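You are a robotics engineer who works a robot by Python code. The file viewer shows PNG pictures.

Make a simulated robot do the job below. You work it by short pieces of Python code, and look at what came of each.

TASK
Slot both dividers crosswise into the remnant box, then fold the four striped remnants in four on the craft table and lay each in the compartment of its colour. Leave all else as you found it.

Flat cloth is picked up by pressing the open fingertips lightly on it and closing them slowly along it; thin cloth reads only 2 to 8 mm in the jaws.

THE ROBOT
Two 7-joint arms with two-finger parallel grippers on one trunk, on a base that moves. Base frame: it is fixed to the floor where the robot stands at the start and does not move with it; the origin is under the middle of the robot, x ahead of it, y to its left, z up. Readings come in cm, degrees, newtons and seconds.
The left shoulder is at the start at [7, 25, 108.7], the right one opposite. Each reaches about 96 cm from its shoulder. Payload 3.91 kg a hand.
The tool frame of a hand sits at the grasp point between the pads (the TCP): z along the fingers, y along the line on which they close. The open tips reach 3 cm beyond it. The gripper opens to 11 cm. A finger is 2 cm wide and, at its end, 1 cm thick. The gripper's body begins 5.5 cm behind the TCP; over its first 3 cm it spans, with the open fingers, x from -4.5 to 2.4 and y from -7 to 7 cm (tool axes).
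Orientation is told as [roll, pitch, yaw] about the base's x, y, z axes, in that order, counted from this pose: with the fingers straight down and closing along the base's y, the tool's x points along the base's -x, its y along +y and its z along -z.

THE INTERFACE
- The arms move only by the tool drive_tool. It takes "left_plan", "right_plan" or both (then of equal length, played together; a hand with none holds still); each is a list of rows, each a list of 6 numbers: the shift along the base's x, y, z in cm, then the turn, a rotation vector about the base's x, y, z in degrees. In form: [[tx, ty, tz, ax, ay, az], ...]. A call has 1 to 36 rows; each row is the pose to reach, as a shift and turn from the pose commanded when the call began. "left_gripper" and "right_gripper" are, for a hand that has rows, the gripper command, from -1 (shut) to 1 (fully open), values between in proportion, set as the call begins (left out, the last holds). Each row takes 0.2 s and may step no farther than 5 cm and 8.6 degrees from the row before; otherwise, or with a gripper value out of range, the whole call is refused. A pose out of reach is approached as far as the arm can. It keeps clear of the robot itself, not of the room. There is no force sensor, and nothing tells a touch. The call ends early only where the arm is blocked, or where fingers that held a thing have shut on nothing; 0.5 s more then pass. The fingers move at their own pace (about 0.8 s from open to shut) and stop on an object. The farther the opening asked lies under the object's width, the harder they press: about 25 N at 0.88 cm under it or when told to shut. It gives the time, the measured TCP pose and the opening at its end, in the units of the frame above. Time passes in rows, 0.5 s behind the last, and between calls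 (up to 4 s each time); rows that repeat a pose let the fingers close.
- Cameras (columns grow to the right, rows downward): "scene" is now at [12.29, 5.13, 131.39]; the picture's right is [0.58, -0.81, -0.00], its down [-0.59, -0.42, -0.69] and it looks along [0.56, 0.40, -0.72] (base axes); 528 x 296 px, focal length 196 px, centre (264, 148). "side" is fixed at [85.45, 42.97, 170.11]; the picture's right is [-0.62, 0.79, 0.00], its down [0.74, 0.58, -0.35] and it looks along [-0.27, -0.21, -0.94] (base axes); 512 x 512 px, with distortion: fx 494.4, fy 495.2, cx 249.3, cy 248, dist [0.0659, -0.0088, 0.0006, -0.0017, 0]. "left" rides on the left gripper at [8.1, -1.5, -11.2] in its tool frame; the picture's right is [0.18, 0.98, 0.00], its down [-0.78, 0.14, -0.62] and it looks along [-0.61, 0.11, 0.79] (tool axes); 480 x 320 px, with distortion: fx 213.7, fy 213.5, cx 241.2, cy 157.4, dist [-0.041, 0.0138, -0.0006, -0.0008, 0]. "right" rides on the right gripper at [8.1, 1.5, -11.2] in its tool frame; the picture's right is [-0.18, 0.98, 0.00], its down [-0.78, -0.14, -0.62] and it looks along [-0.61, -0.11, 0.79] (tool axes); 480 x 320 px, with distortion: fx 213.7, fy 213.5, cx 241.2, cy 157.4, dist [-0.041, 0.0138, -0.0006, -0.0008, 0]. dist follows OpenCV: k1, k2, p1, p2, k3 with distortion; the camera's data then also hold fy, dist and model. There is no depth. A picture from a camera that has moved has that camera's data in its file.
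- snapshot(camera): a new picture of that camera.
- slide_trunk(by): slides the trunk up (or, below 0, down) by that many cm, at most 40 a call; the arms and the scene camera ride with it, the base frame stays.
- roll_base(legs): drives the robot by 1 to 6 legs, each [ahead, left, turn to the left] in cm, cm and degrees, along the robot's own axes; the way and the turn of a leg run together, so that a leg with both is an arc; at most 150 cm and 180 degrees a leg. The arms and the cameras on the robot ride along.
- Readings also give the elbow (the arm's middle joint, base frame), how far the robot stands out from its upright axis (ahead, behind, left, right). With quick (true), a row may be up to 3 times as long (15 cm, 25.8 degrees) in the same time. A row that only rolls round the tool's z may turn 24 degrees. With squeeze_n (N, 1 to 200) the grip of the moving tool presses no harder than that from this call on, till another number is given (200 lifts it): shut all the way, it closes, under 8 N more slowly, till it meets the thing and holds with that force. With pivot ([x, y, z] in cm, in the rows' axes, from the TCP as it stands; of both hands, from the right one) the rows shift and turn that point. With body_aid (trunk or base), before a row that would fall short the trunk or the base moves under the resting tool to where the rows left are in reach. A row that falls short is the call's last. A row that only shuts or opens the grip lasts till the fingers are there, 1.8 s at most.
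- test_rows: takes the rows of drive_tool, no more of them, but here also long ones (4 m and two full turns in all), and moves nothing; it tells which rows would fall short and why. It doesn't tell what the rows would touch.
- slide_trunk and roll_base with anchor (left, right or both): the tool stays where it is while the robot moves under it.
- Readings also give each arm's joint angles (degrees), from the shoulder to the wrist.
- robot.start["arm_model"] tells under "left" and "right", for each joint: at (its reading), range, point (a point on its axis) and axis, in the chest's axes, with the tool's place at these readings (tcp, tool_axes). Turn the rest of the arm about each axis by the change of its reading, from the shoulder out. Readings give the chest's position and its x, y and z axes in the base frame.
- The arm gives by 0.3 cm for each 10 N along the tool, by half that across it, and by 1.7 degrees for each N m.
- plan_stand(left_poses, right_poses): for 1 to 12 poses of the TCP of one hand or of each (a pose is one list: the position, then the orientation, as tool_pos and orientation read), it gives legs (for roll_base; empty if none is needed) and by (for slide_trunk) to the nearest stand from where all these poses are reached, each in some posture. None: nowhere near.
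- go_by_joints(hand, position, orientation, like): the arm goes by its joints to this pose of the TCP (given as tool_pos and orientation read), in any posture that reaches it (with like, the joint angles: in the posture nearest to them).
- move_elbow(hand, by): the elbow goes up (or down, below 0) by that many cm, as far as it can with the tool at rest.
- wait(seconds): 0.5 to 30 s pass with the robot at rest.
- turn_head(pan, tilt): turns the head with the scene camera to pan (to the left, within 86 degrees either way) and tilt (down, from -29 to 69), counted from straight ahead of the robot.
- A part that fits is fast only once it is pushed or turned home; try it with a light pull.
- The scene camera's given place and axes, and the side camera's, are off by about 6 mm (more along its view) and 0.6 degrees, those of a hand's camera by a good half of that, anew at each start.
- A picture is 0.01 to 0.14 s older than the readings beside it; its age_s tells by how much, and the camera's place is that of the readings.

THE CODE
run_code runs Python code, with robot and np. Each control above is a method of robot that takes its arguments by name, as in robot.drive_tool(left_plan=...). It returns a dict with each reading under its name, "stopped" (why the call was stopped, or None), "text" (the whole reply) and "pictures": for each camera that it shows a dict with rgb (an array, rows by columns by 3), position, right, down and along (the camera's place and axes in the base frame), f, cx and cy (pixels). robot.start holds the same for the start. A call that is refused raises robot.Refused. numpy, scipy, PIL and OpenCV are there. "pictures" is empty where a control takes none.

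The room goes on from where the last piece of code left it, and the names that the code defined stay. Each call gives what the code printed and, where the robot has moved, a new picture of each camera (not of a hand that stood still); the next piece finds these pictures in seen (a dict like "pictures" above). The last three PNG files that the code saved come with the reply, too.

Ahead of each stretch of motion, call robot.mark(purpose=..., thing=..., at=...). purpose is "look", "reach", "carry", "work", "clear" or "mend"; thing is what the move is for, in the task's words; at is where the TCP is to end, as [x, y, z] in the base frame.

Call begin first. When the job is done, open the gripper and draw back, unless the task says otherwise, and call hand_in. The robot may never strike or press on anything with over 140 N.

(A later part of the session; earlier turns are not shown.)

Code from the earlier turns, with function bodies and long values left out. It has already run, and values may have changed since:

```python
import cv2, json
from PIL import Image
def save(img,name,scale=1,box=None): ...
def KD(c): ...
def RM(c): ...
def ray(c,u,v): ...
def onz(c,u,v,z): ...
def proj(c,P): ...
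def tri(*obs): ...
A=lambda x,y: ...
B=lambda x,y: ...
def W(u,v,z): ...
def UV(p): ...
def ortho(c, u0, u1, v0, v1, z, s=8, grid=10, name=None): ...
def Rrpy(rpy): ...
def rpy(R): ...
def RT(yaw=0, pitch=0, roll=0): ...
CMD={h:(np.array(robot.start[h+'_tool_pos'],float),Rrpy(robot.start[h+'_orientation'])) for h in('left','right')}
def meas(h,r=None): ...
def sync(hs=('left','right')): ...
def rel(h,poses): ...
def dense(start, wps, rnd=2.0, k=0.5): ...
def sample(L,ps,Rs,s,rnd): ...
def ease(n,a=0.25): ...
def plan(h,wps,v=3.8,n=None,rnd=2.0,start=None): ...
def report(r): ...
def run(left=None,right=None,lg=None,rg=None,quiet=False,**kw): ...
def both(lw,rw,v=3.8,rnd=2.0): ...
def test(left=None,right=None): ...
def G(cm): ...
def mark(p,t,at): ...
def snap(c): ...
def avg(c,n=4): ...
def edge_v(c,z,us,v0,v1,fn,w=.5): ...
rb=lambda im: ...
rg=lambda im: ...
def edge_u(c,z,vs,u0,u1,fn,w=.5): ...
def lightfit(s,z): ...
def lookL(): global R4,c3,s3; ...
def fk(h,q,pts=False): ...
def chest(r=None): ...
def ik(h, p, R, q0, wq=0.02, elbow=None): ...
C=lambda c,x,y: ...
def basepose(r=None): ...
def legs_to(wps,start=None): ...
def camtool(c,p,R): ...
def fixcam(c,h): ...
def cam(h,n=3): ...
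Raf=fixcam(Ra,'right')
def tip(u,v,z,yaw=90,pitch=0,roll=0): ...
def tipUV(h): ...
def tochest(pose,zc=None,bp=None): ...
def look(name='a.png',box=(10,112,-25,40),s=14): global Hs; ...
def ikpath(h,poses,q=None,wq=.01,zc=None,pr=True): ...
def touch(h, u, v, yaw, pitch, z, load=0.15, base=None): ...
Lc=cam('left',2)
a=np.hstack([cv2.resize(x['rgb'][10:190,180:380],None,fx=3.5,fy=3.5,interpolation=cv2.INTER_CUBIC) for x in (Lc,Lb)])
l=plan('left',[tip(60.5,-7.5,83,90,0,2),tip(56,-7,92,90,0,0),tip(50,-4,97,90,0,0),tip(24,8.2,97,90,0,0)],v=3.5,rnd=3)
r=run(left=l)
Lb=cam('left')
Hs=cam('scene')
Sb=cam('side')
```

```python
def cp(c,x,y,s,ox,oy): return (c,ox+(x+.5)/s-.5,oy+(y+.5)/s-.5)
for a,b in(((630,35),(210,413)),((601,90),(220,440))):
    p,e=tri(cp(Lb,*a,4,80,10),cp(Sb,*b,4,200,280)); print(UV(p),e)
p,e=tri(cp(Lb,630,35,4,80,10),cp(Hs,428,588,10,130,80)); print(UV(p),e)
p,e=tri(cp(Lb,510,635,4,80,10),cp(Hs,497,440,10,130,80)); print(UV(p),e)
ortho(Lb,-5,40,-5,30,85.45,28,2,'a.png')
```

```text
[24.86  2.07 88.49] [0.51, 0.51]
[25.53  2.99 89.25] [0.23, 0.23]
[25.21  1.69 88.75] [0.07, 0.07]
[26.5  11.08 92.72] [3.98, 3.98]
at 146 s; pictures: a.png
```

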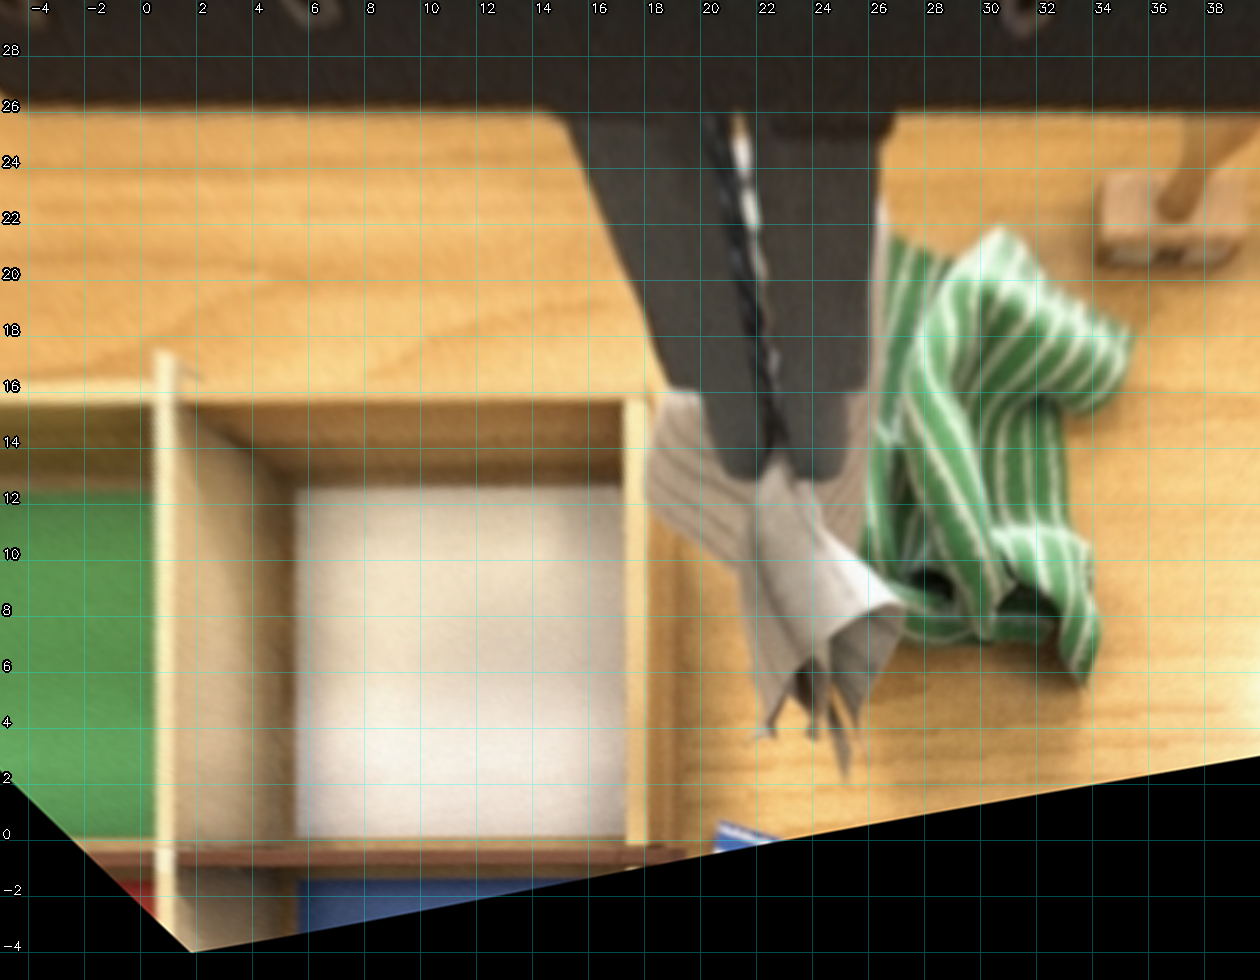

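```python
l=plan('left',[tip(22.3,7.9,93.3,90,0,0),tip(15,7.9,91,90,0,-12),tip(9.5,7.9,87.5,90,0,-15),tip(6.5,7.9,84,90,0,-10),tip(4.8,7.9,82.2,90,0,-6)],v=2.0,rnd=1.5)
r=run(left=l)
Lb=cam('left');Hs=cam('scene');Sb=cam('side')
save(Lb['rgb'],'a.png',4,(0,0,320,210)); ortho(Sb,-4,22,-4,22,81.2,40,2,'b.png')
```

```text
left UV [ 4.46  7.9  85.2 ] rpy [ -6.2   0.  107.6] open 0.29 err [-0.03 -0.01  0.02] J [54.7, 51.3, -69.4, 49.7, 85.1, -70.7, -6.3]
right UV [102.9  -17.24  99.91] rpy [  0.1  -5.1 107.9] open 3.61 err [-0.11 -0.01 -0.08] J [1.0, 85.4, -22.8, 131.0, 68.1, -73.1, 45.3]
stopped: None t 149.5 base [132.7, -4.99, 108.1] chest [132.68, -4.47, 131.84]
at 150 s; pictures: scene, left, side, a.png, b.png
```

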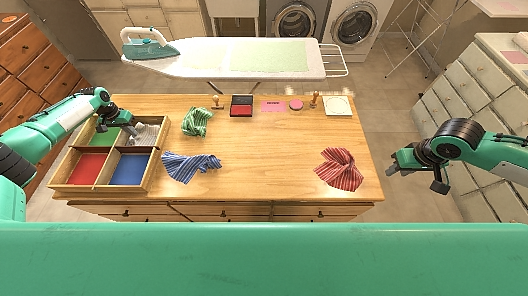

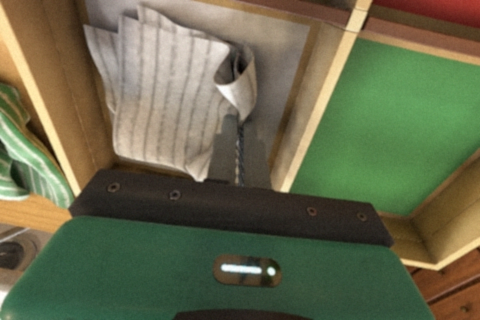

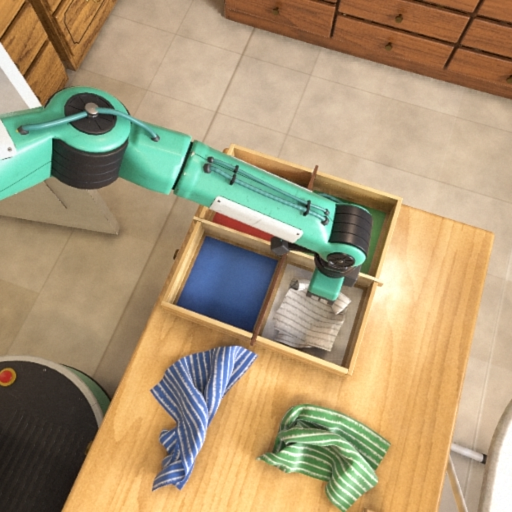

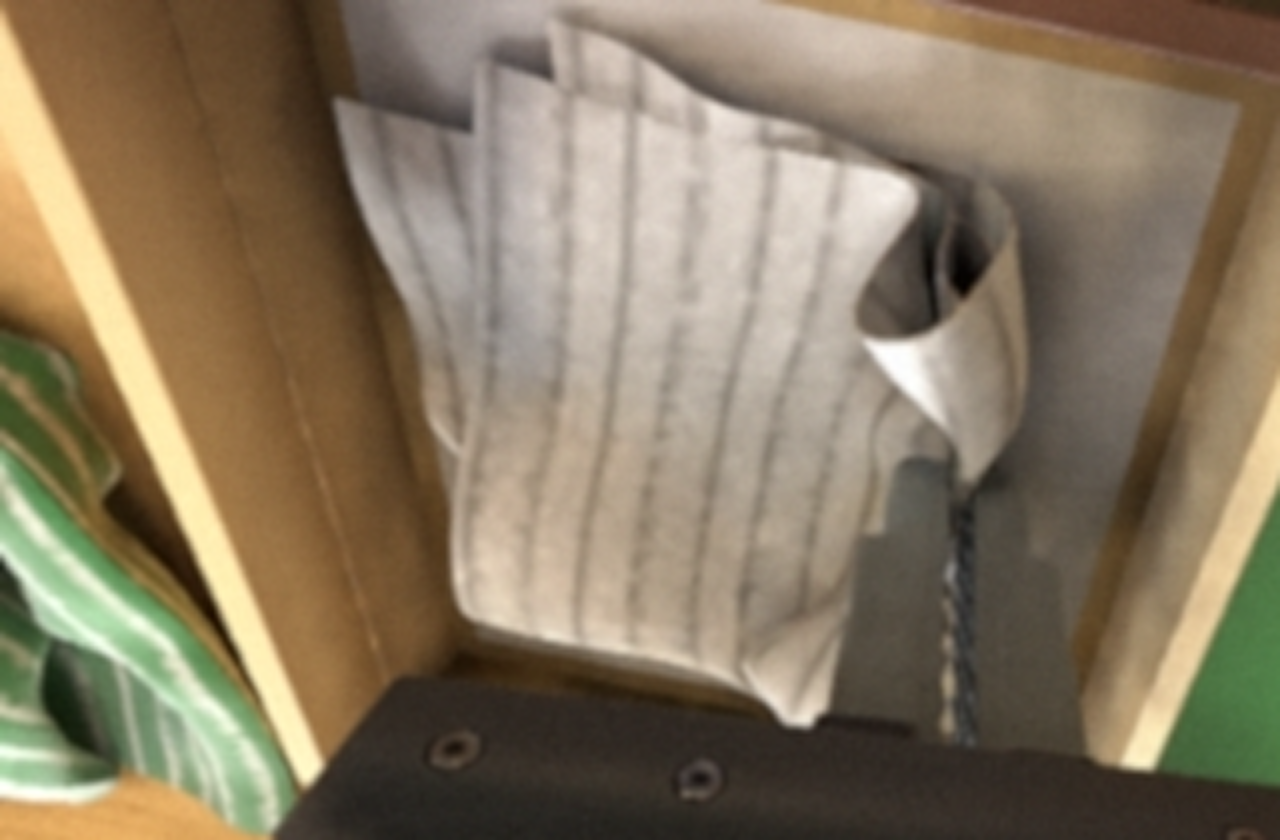

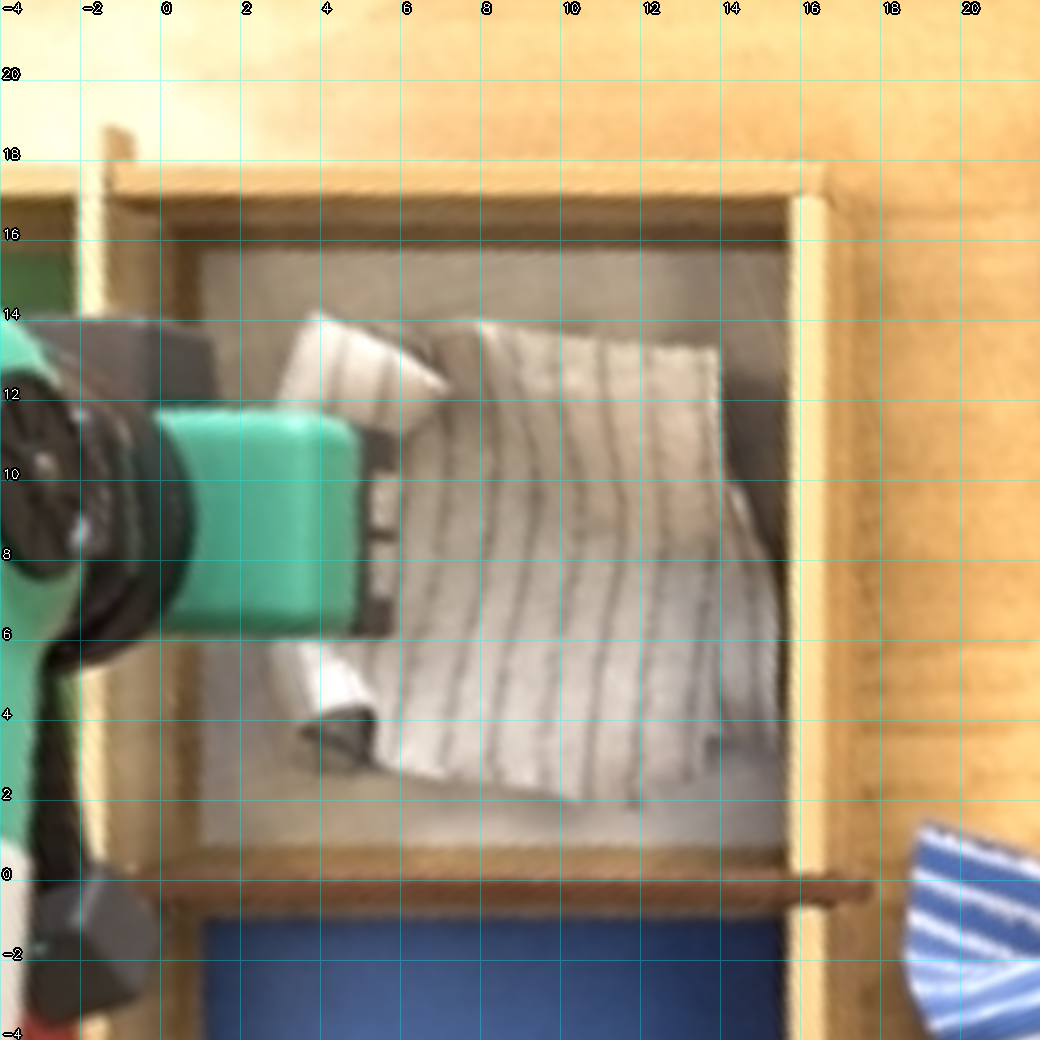

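```python
mark('clear','white remnant',tip(10,4,96)[0])
l=[tip(4.5,7.9,82.2,90,0,0)]
l+=plan('left',[tip(4.2,7.9,85,90,0,0),tip(4,7.5,89,90,0,0),tip(12,4,96,90,0,0)],v=2.5,start=l[0],rnd=1)
r=run(left=l,lg=G(2.0))
Lb=cam('left');Hs=cam('scene');Sb=cam('side')
ortho(Lb,-4,22,-4,22,81.2,40,2,'a.png'); save(Hs['rgb'],'b.png',12,(100,100,190,170))
```

```text
left UV [11.98  3.94 99.04] rpy [ -0.1   0.1 107.6] open 1.98 err [-0.   -0.07  0.04] J [61.5, 63.8, -70.2, 84.8, 78.4, -82.8, 19.0]
right UV [102.89 -17.22  99.9 ] rpy [  0.1  -5.1 107.9] open 3.61 err [-0.12  0.01 -0.09] J [1.1, 85.3, -22.8, 131.0, 68.1, -73.1, 45.2]
stopped: None t 152.1 base [132.7, -4.99, 108.1] chest [132.68, -4.48, 131.88]
at 152 s; pictures: scene, left, side, a.png, b.png
```

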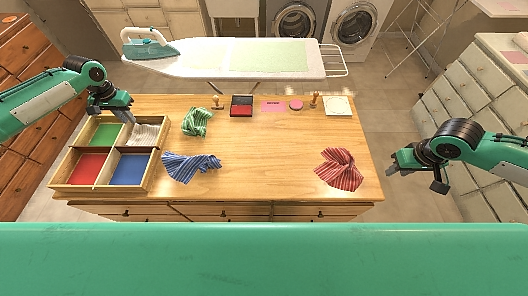

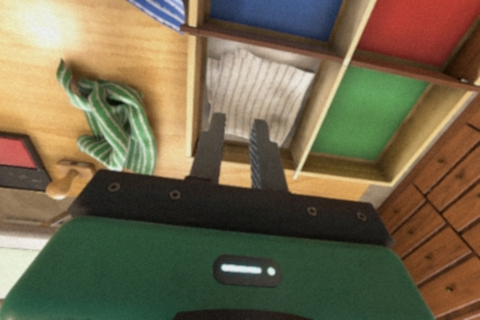

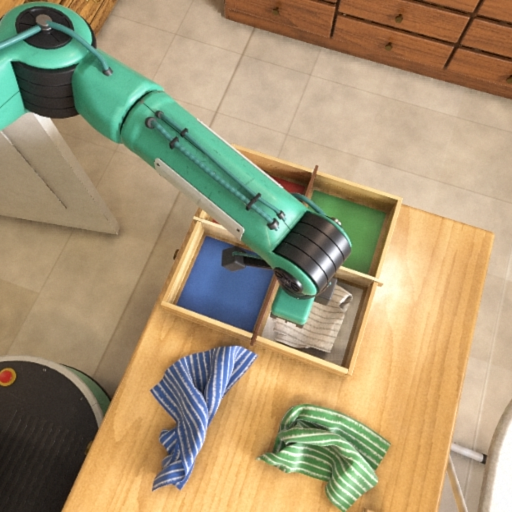

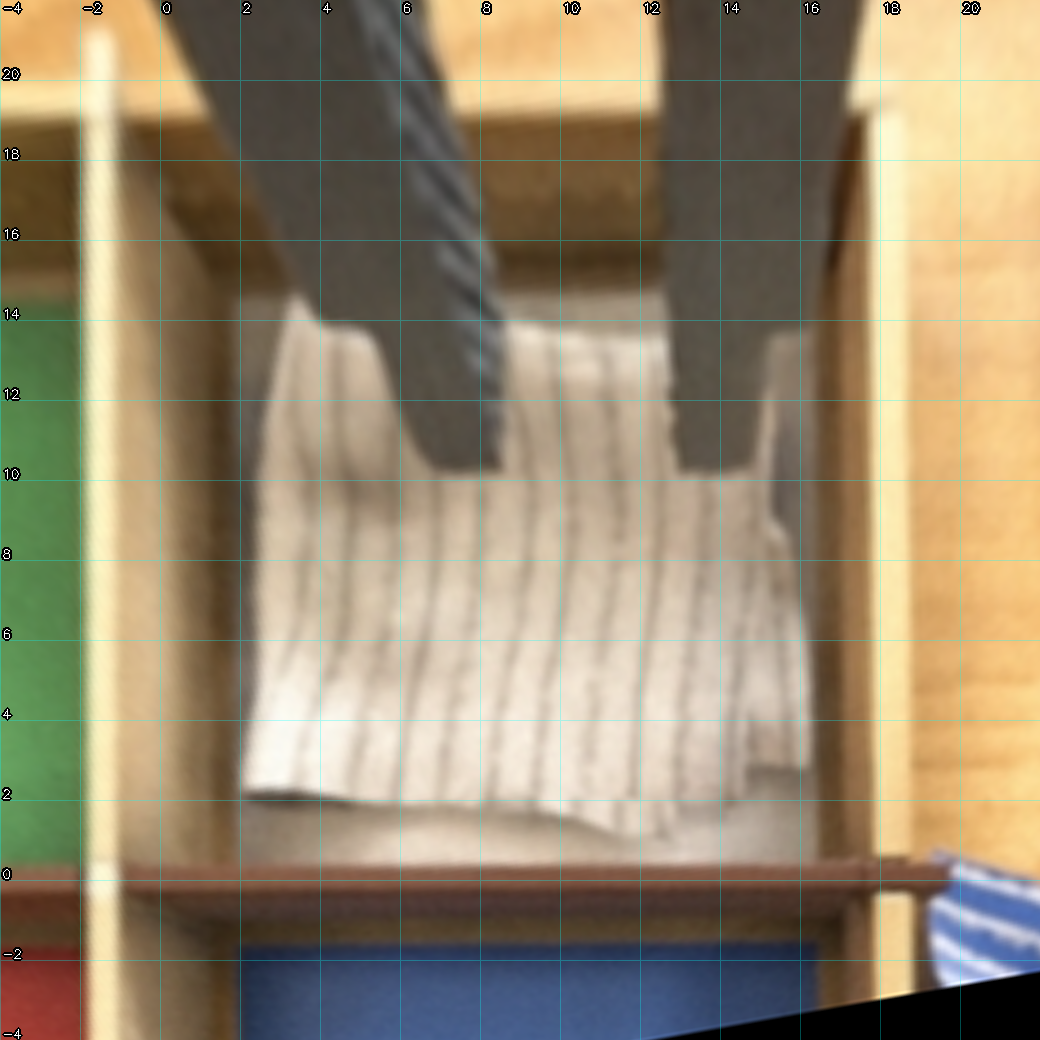

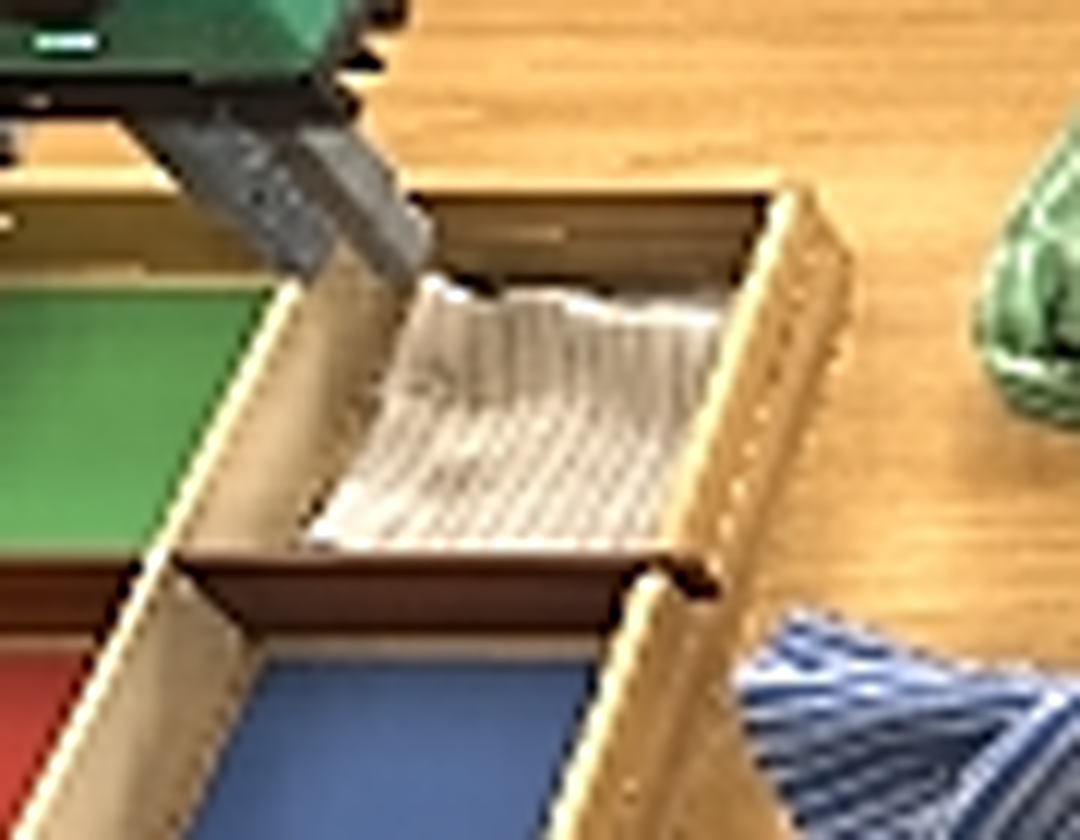

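```python
Rb=cam('right',5)
save(Rb['rgb'],'a.png',8,(245,35,395,165))
ortho(Raf,78,106,-20,8,80.3,40,0,'b.png')
save(Hs['rgb'],'c.png',16,(305,140,370,200))
```

```text
at 152 s; pictures: a.png, b.png, c.png
```

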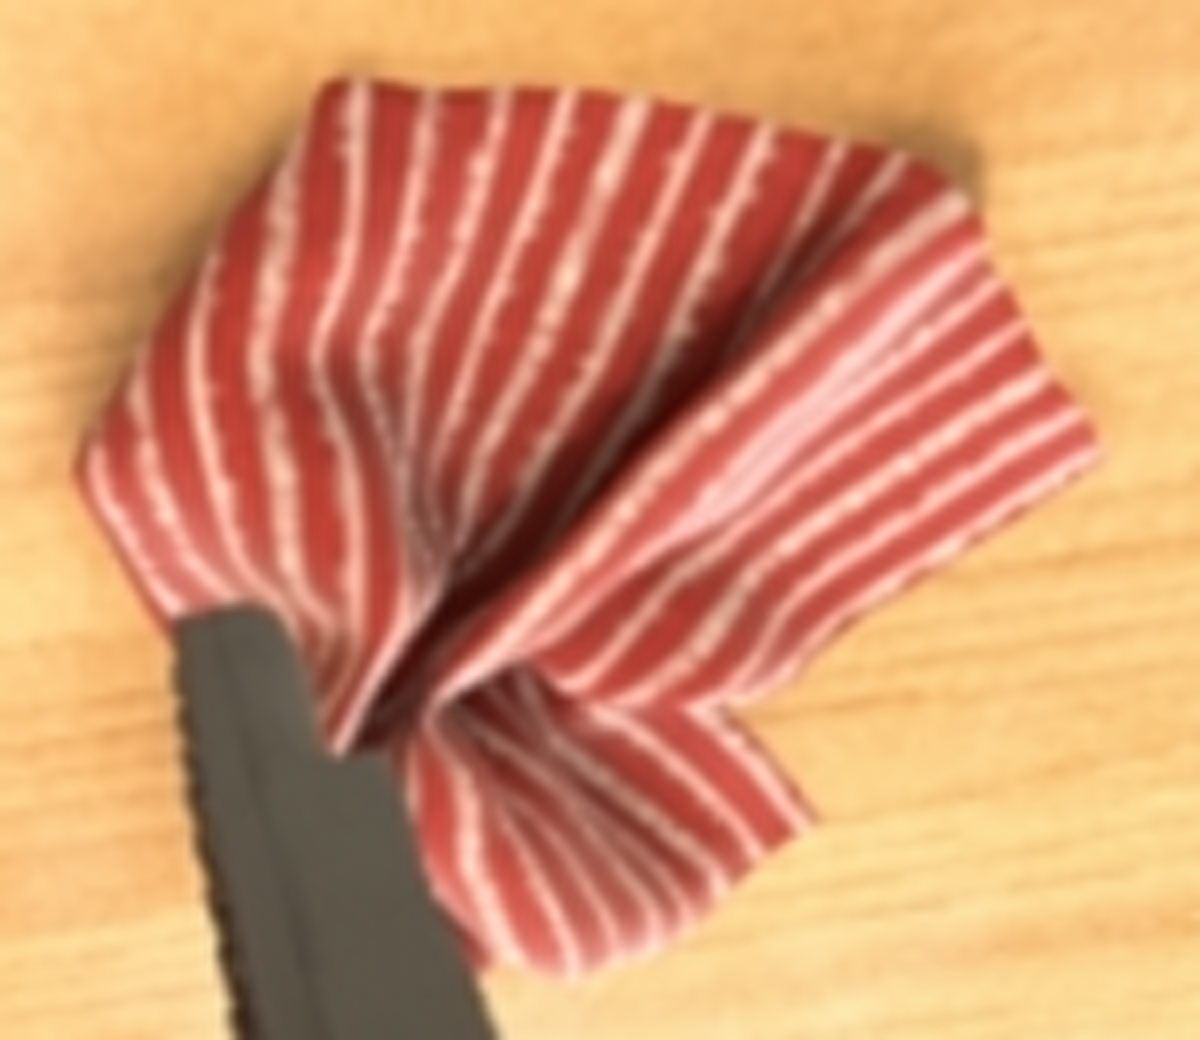

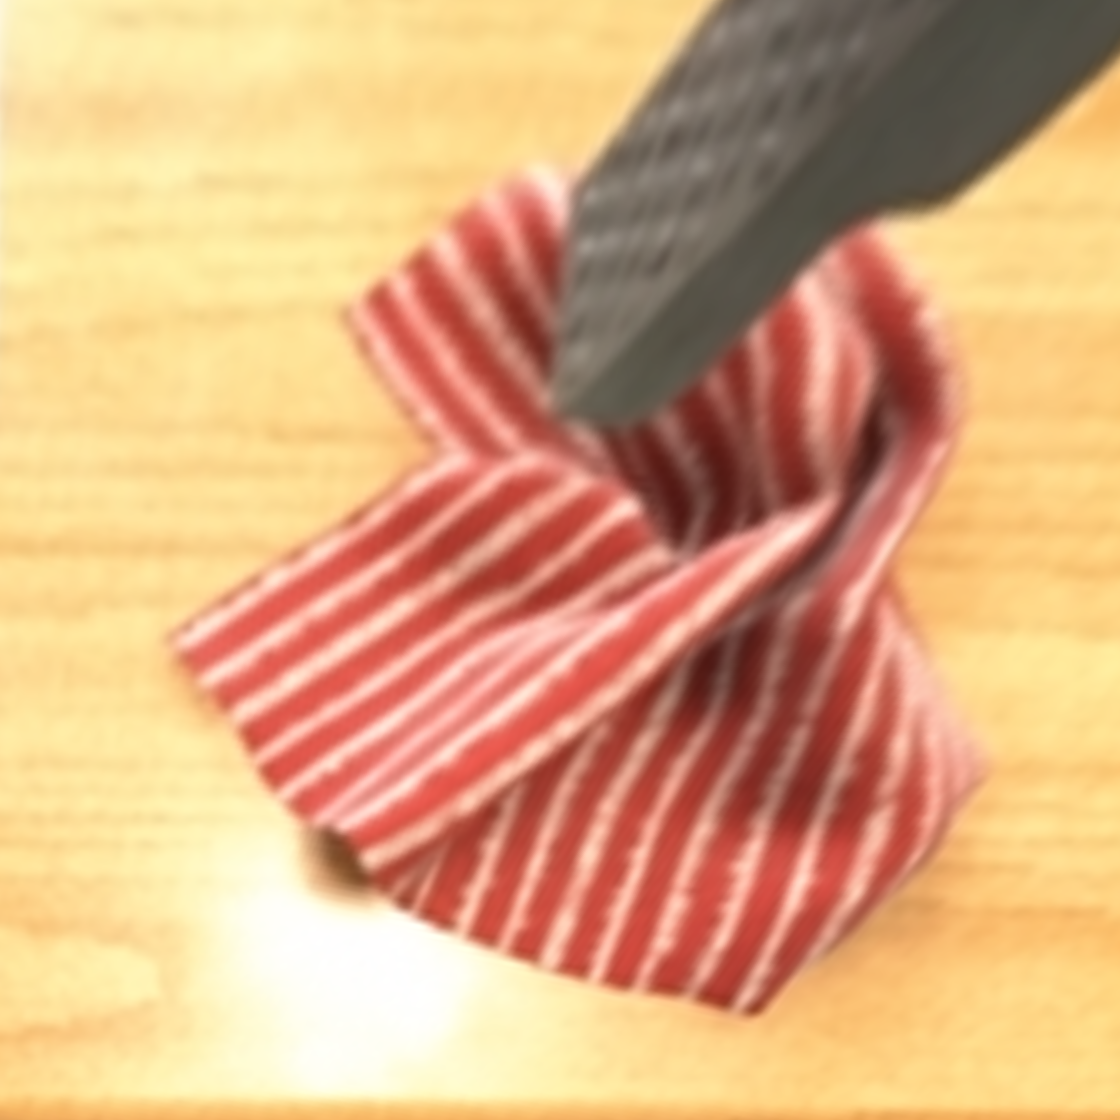

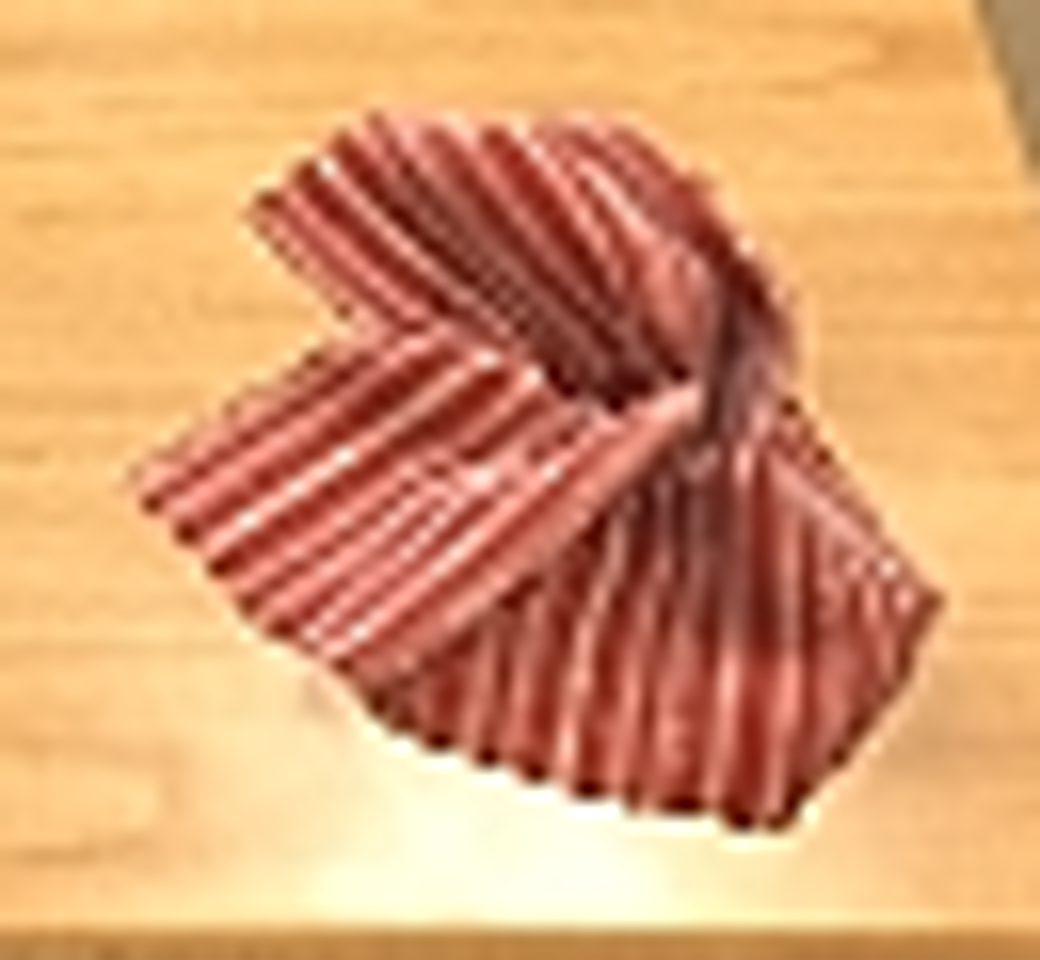

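```python
def d2(a): return np.array([np.cos(np.radians(a)),np.sin(np.radians(a))])
def cpinch(c,ea,na,along=2.45,inside=1.9):
    q=np.array(c)+d2(ea)*along+d2(na)*inside; return q[0],q[1]
uA,vA=cpinch((82.5,-8.3),33,-57); print(uA,vA)
mark('reach','red remnant',tip(uA,vA,80.3,123,15)[0])
l=plan('left',[tip(45,-4,96,95,0),tip(uA-3,vA,90,123,15),tip(uA,vA,86,123,15)],v=4.6,rnd=4)
t=test(left=l+plan('left',[tip(uA,vA,80.3,123,15),tip(72,-12,84,110,10)],start=l[-1]))
if 'every row' in t['text']:
    r=run(left=l,lg=G(3.5))
    Lb=cam('left');Rb=cam('right')
    ortho(Lb,76,100,-18,6,80.2,42,1,'a.png')
```

```text
85.58955705799484 -8.559108443309489
every row is in reach
left UV [85.22 -7.94 88.89] rpy [  0.2  15.  140.7] open 3.48 err [ 0.06 -0.02 -0.01] J [53.6, -13.2, -78.6, 61.8, 64.2, -85.5, 103.4]
right UV [103.02 -17.25  99.86] rpy [  0.2  -5.1 107.9] open 3.61 err [ 0.01  0.02 -0.13] J [1.2, 85.1, -22.8, 131.2, 67.9, -73.6, 45.4]
stopped: None t 156.8 base [132.7, -4.99, 108.1] chest [133.04, -4.35, 131.85]
at 157 s; pictures: scene, left, side, a.png
```

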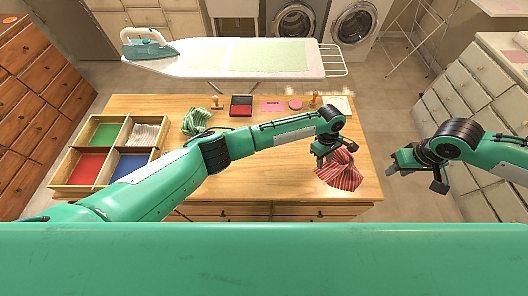

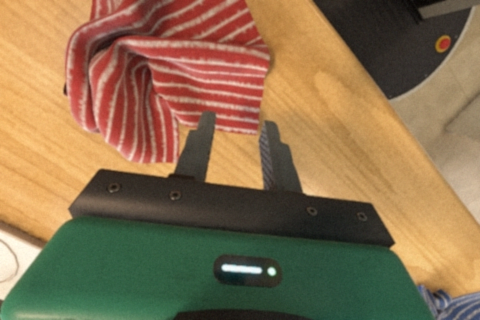

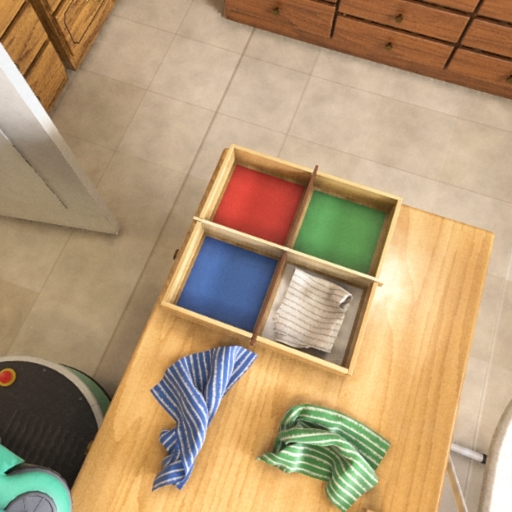

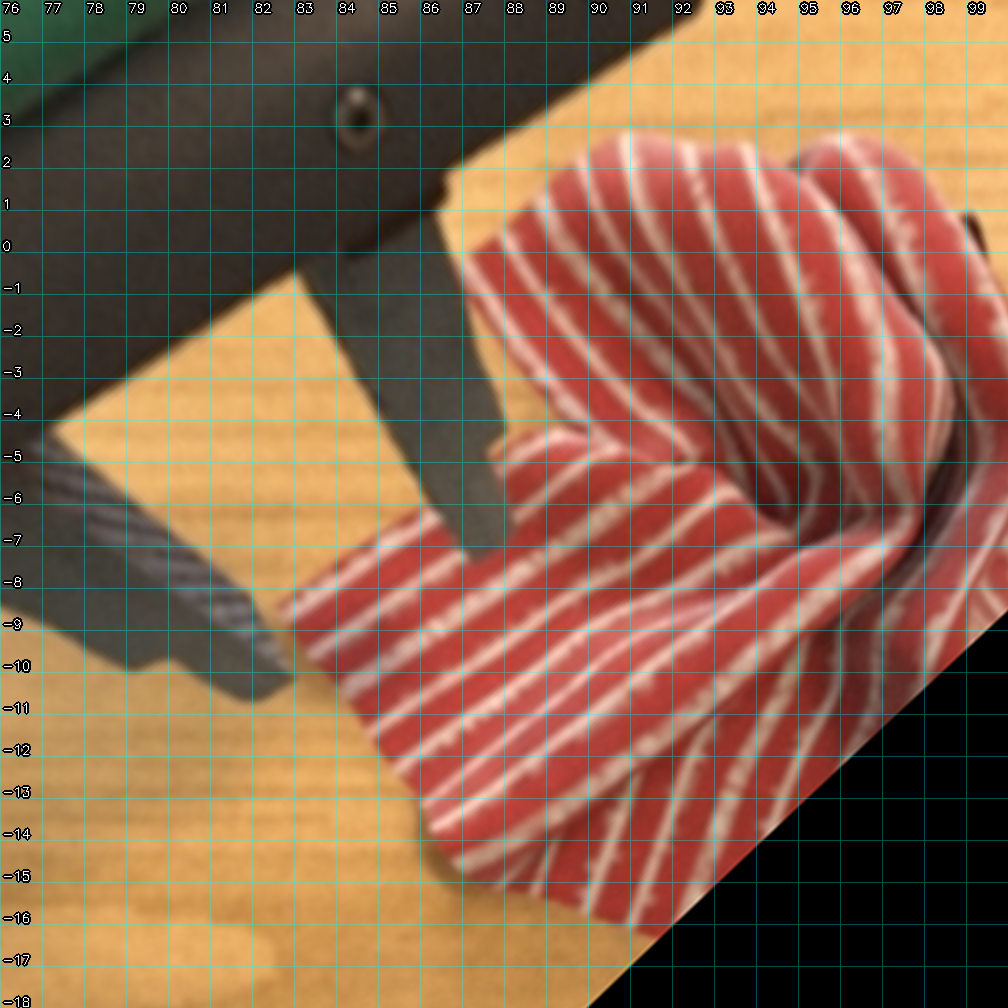

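```python
BASE={'left':0.0,'right':-0.12}
def cmdtip(h): return UV(CMD[h][0]+CMD[h][1].apply([0,0,3.]))
def press(h,u,v,z,yaw,pitch=0,roll=0,want=0.17,pre=None):
    w=(pre or [])+[tip(u,v,min(cmdtip(h)[2],z+1.5),yaw,pitch,roll),tip(u,v,z,yaw,pitch,roll)]
    run(**{h:plan(h,w,v=2.0,rnd=.8)},quiet=True)
    for i in range(4):
        g=(meas(h)[0]-CMD[h][0])[2]-BASE[h]
        if g>0.09: break
        z-=0.17; run(**{h:[tip(u,v,z,yaw,pitch,roll)]},quiet=True)
    z=z+g-want
    print(h,'give %.2f'%g,'tip',tipUV(h),'cmd z %.2f'%z); return z
def close(h,u,v,z,yaw,pitch=0,roll=0,shift=(0,0),n=7):
    gk='lg' if h=='left' else 'rg'; s=np.array(shift,float)
    rows=[tip(u+s[0]*t,v+s[1]*t,z,yaw,pitch,roll) for t in np.linspace(.12,.8,n)]
    r=run(**{h:rows,gk:-1},squeeze_n=7,quiet=True); o1=r[h+'_opening']
    r=run(**{h:[tip(u+s[0],v+s[1],z+.05,yaw,pitch,roll)],gk:-1},squeeze_n=25,quiet=True); print(h,'opening',o1,r[h+'_opening'])
    return r
uA,vA=cpinch((82.65,-8.5),33,-57)
z=press('left',uA,vA,80.15,123,15)
mark('work','red remnant',tip(72,-12,84.5,112,10)[0])
r=close('left',uA,vA,z,123,15,n=6)
r=run(left=plan('left',[tip(uA-1.5,vA-.8,82.5,123,15),tip(72,-12,84.5,112,10)],v=2.5))
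Lb=cam('left');Rb=cam('right');Hs=cam('scene')
ortho(Rb,70,106,-20,10,80.2,34,2,'a.png');ortho(Hs,70,106,-20,10,80.2,34,2,'b.png')
```

```text
left give 0.32 tip [85.87 -8.82 80.47] cmd z 80.30
left opening 1.1 0.2
left UV [ 71.86 -11.58  87.51] rpy [  0.1  10.2 130.1] open 0.2 err [ 0.07 -0.04  0.06] J [51.6, 6.3, -83.2, 88.4, 61.7, -88.4, 101.5]
right UV [103.   -17.23  99.86] rpy [  0.2  -5.1 107.9] open 3.61 err [-0.01  0.03 -0.13] J [1.1, 85.2, -22.8, 131.1, 67.9, -73.3, 45.3]
stopped: None t 162.6 base [132.7, -4.99, 108.1] chest [132.9, -4.4, 131.92]
at 163 s; pictures: scene, left, side, a.png, b.png
```

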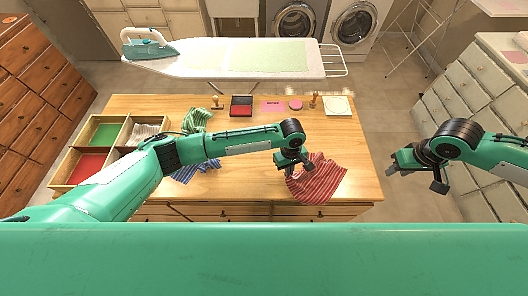

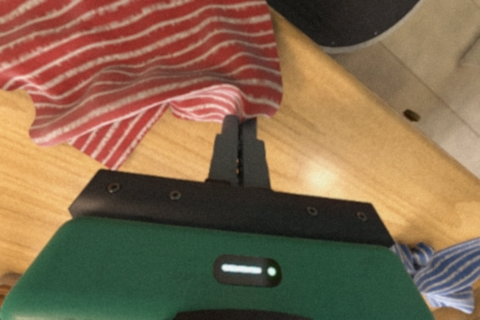

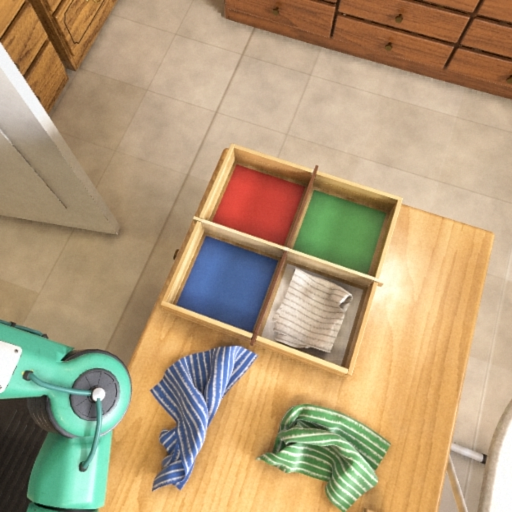

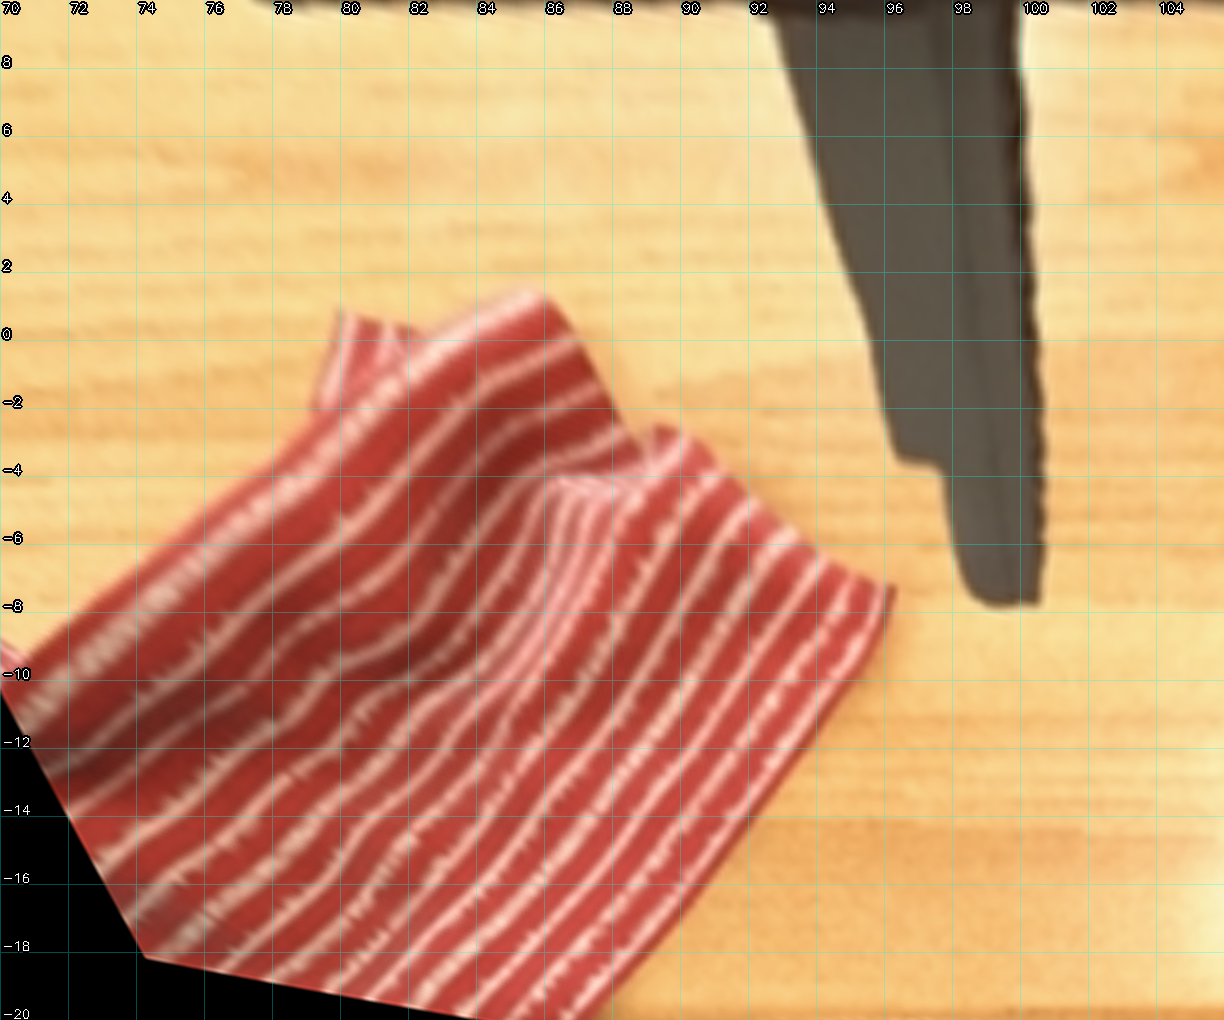

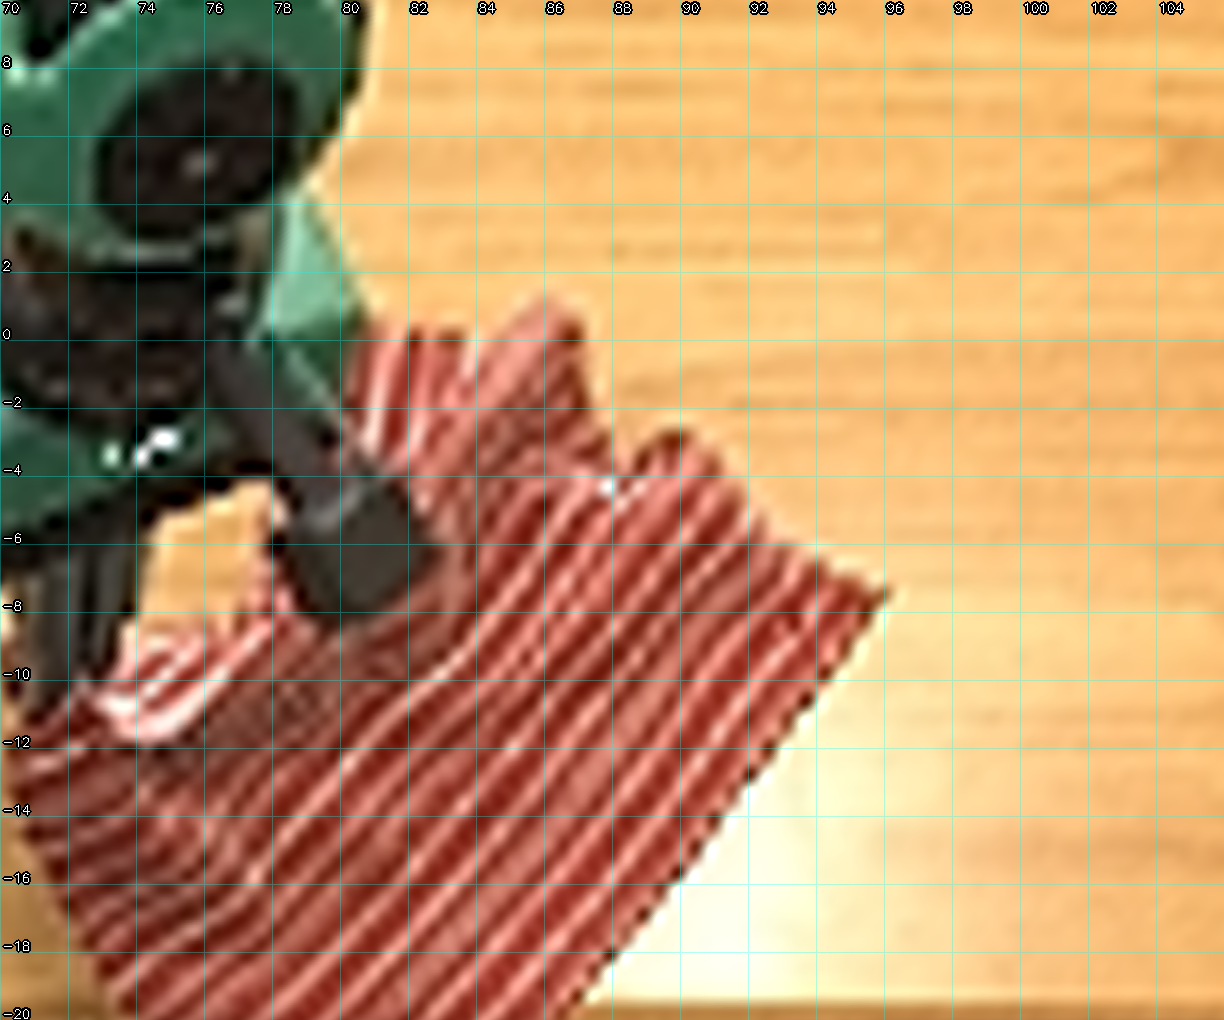

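```python
ortho(Lb,66,92,-18,6,80.2,42,1,'a.png'); save(Lb['rgb'],'b.png',4,(0,0,320,200))
```

```text
at 163 s; pictures: a.png, b.png
```

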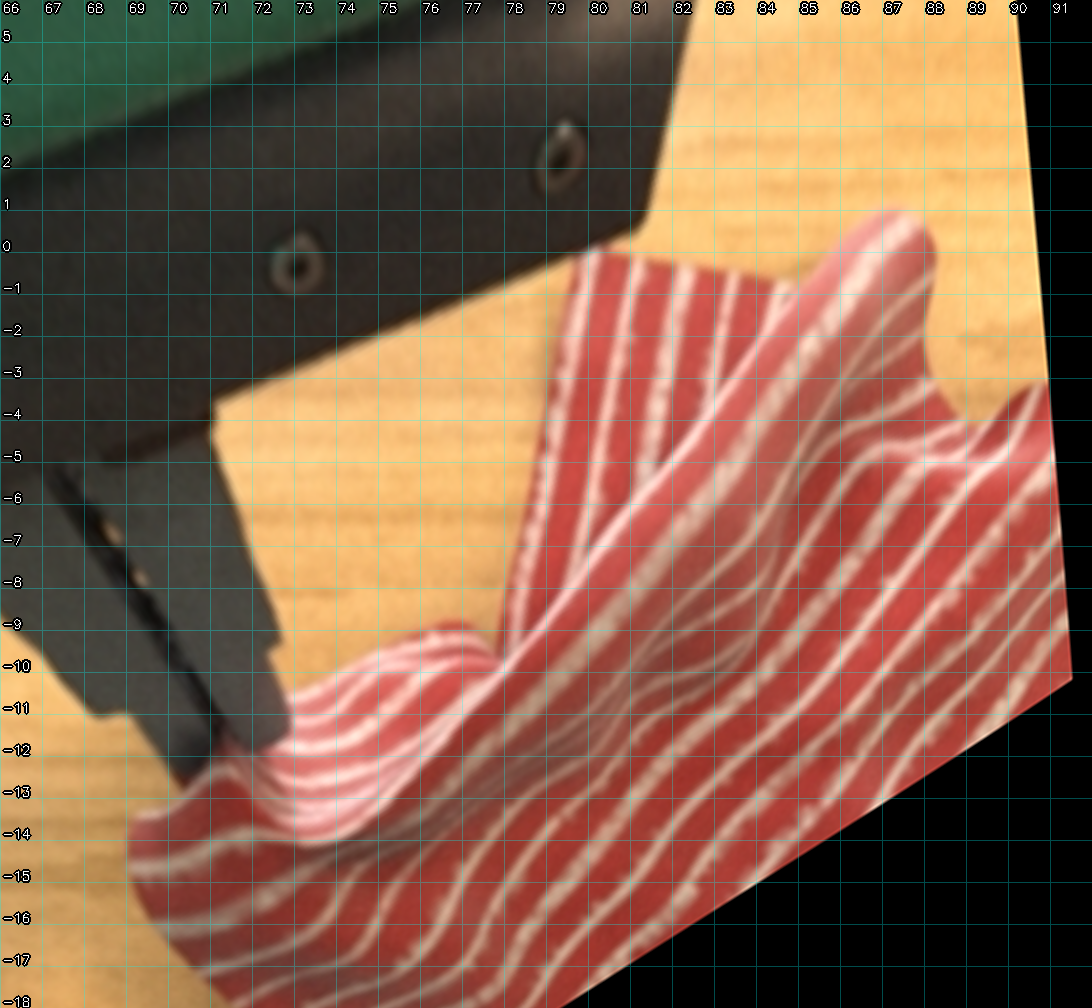

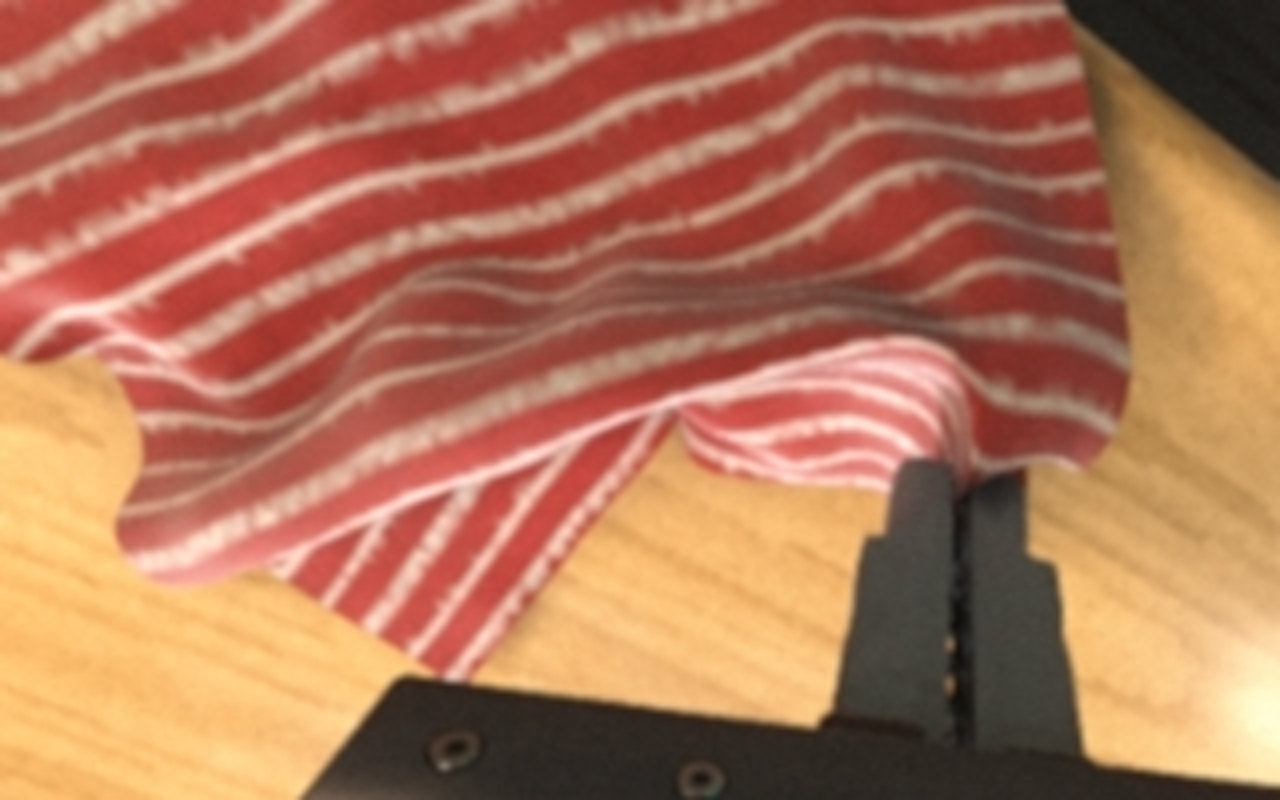

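```python
uC,vC=cpinch((80.0,0.7),-101,-11,along=2.1,inside=1.5); print(uC,vC)
rw=[tip(92,-6,93,135,0),tip(uC,vC,87,169,5),tip(uC,vC,85,169,5)]
rr=plan('right',rw,v=4.2)
l=plan('left',[tip(70,-14,87,112,0,-32)],n=8); l+=[l[-1]]*(len(rr)-8)
ex=plan('right',[tip(uC,vC,80.3,169,5)],n=3,start=rr[-1])
t=test(left=l+[l[-1]]*3,right=rr+ex)
if 'every row' in t['text']:
    mark('reach','red remnant',tip(uC,vC,80.3,169,5)[0])
    r=run(left=l,right=rr,rg=G(3.0))
    Lb=cam('left');Rb=cam('right')
    ortho(Rb,70,94,-14,8,80.2,45,1,'a.png')
```

```text
81.07174188488075 -1.6476305783049119
every row is in reach
left UV [ 68.53 -14.61  89.58] rpy [-31.8  -0.1 129.6] open 0.2 err [ 0.   -0.01  0.04] J [42.1, 23.8, -82.7, 113.7, 35.0, -64.2, 108.4]
right UV [80.73 -1.65 87.88] rpy [   0.2    5.1 -173.3] open 3.01 err [-0.06 -0.07 -0.11] J [39.8, 33.4, -59.1, 98.1, 47.9, -97.8, -26.8]
stopped: None t 165.8 base [132.7, -4.99, 108.1] chest [132.74, -4.39, 131.89]
at 166 s; pictures: scene, right, left, side, a.png
```

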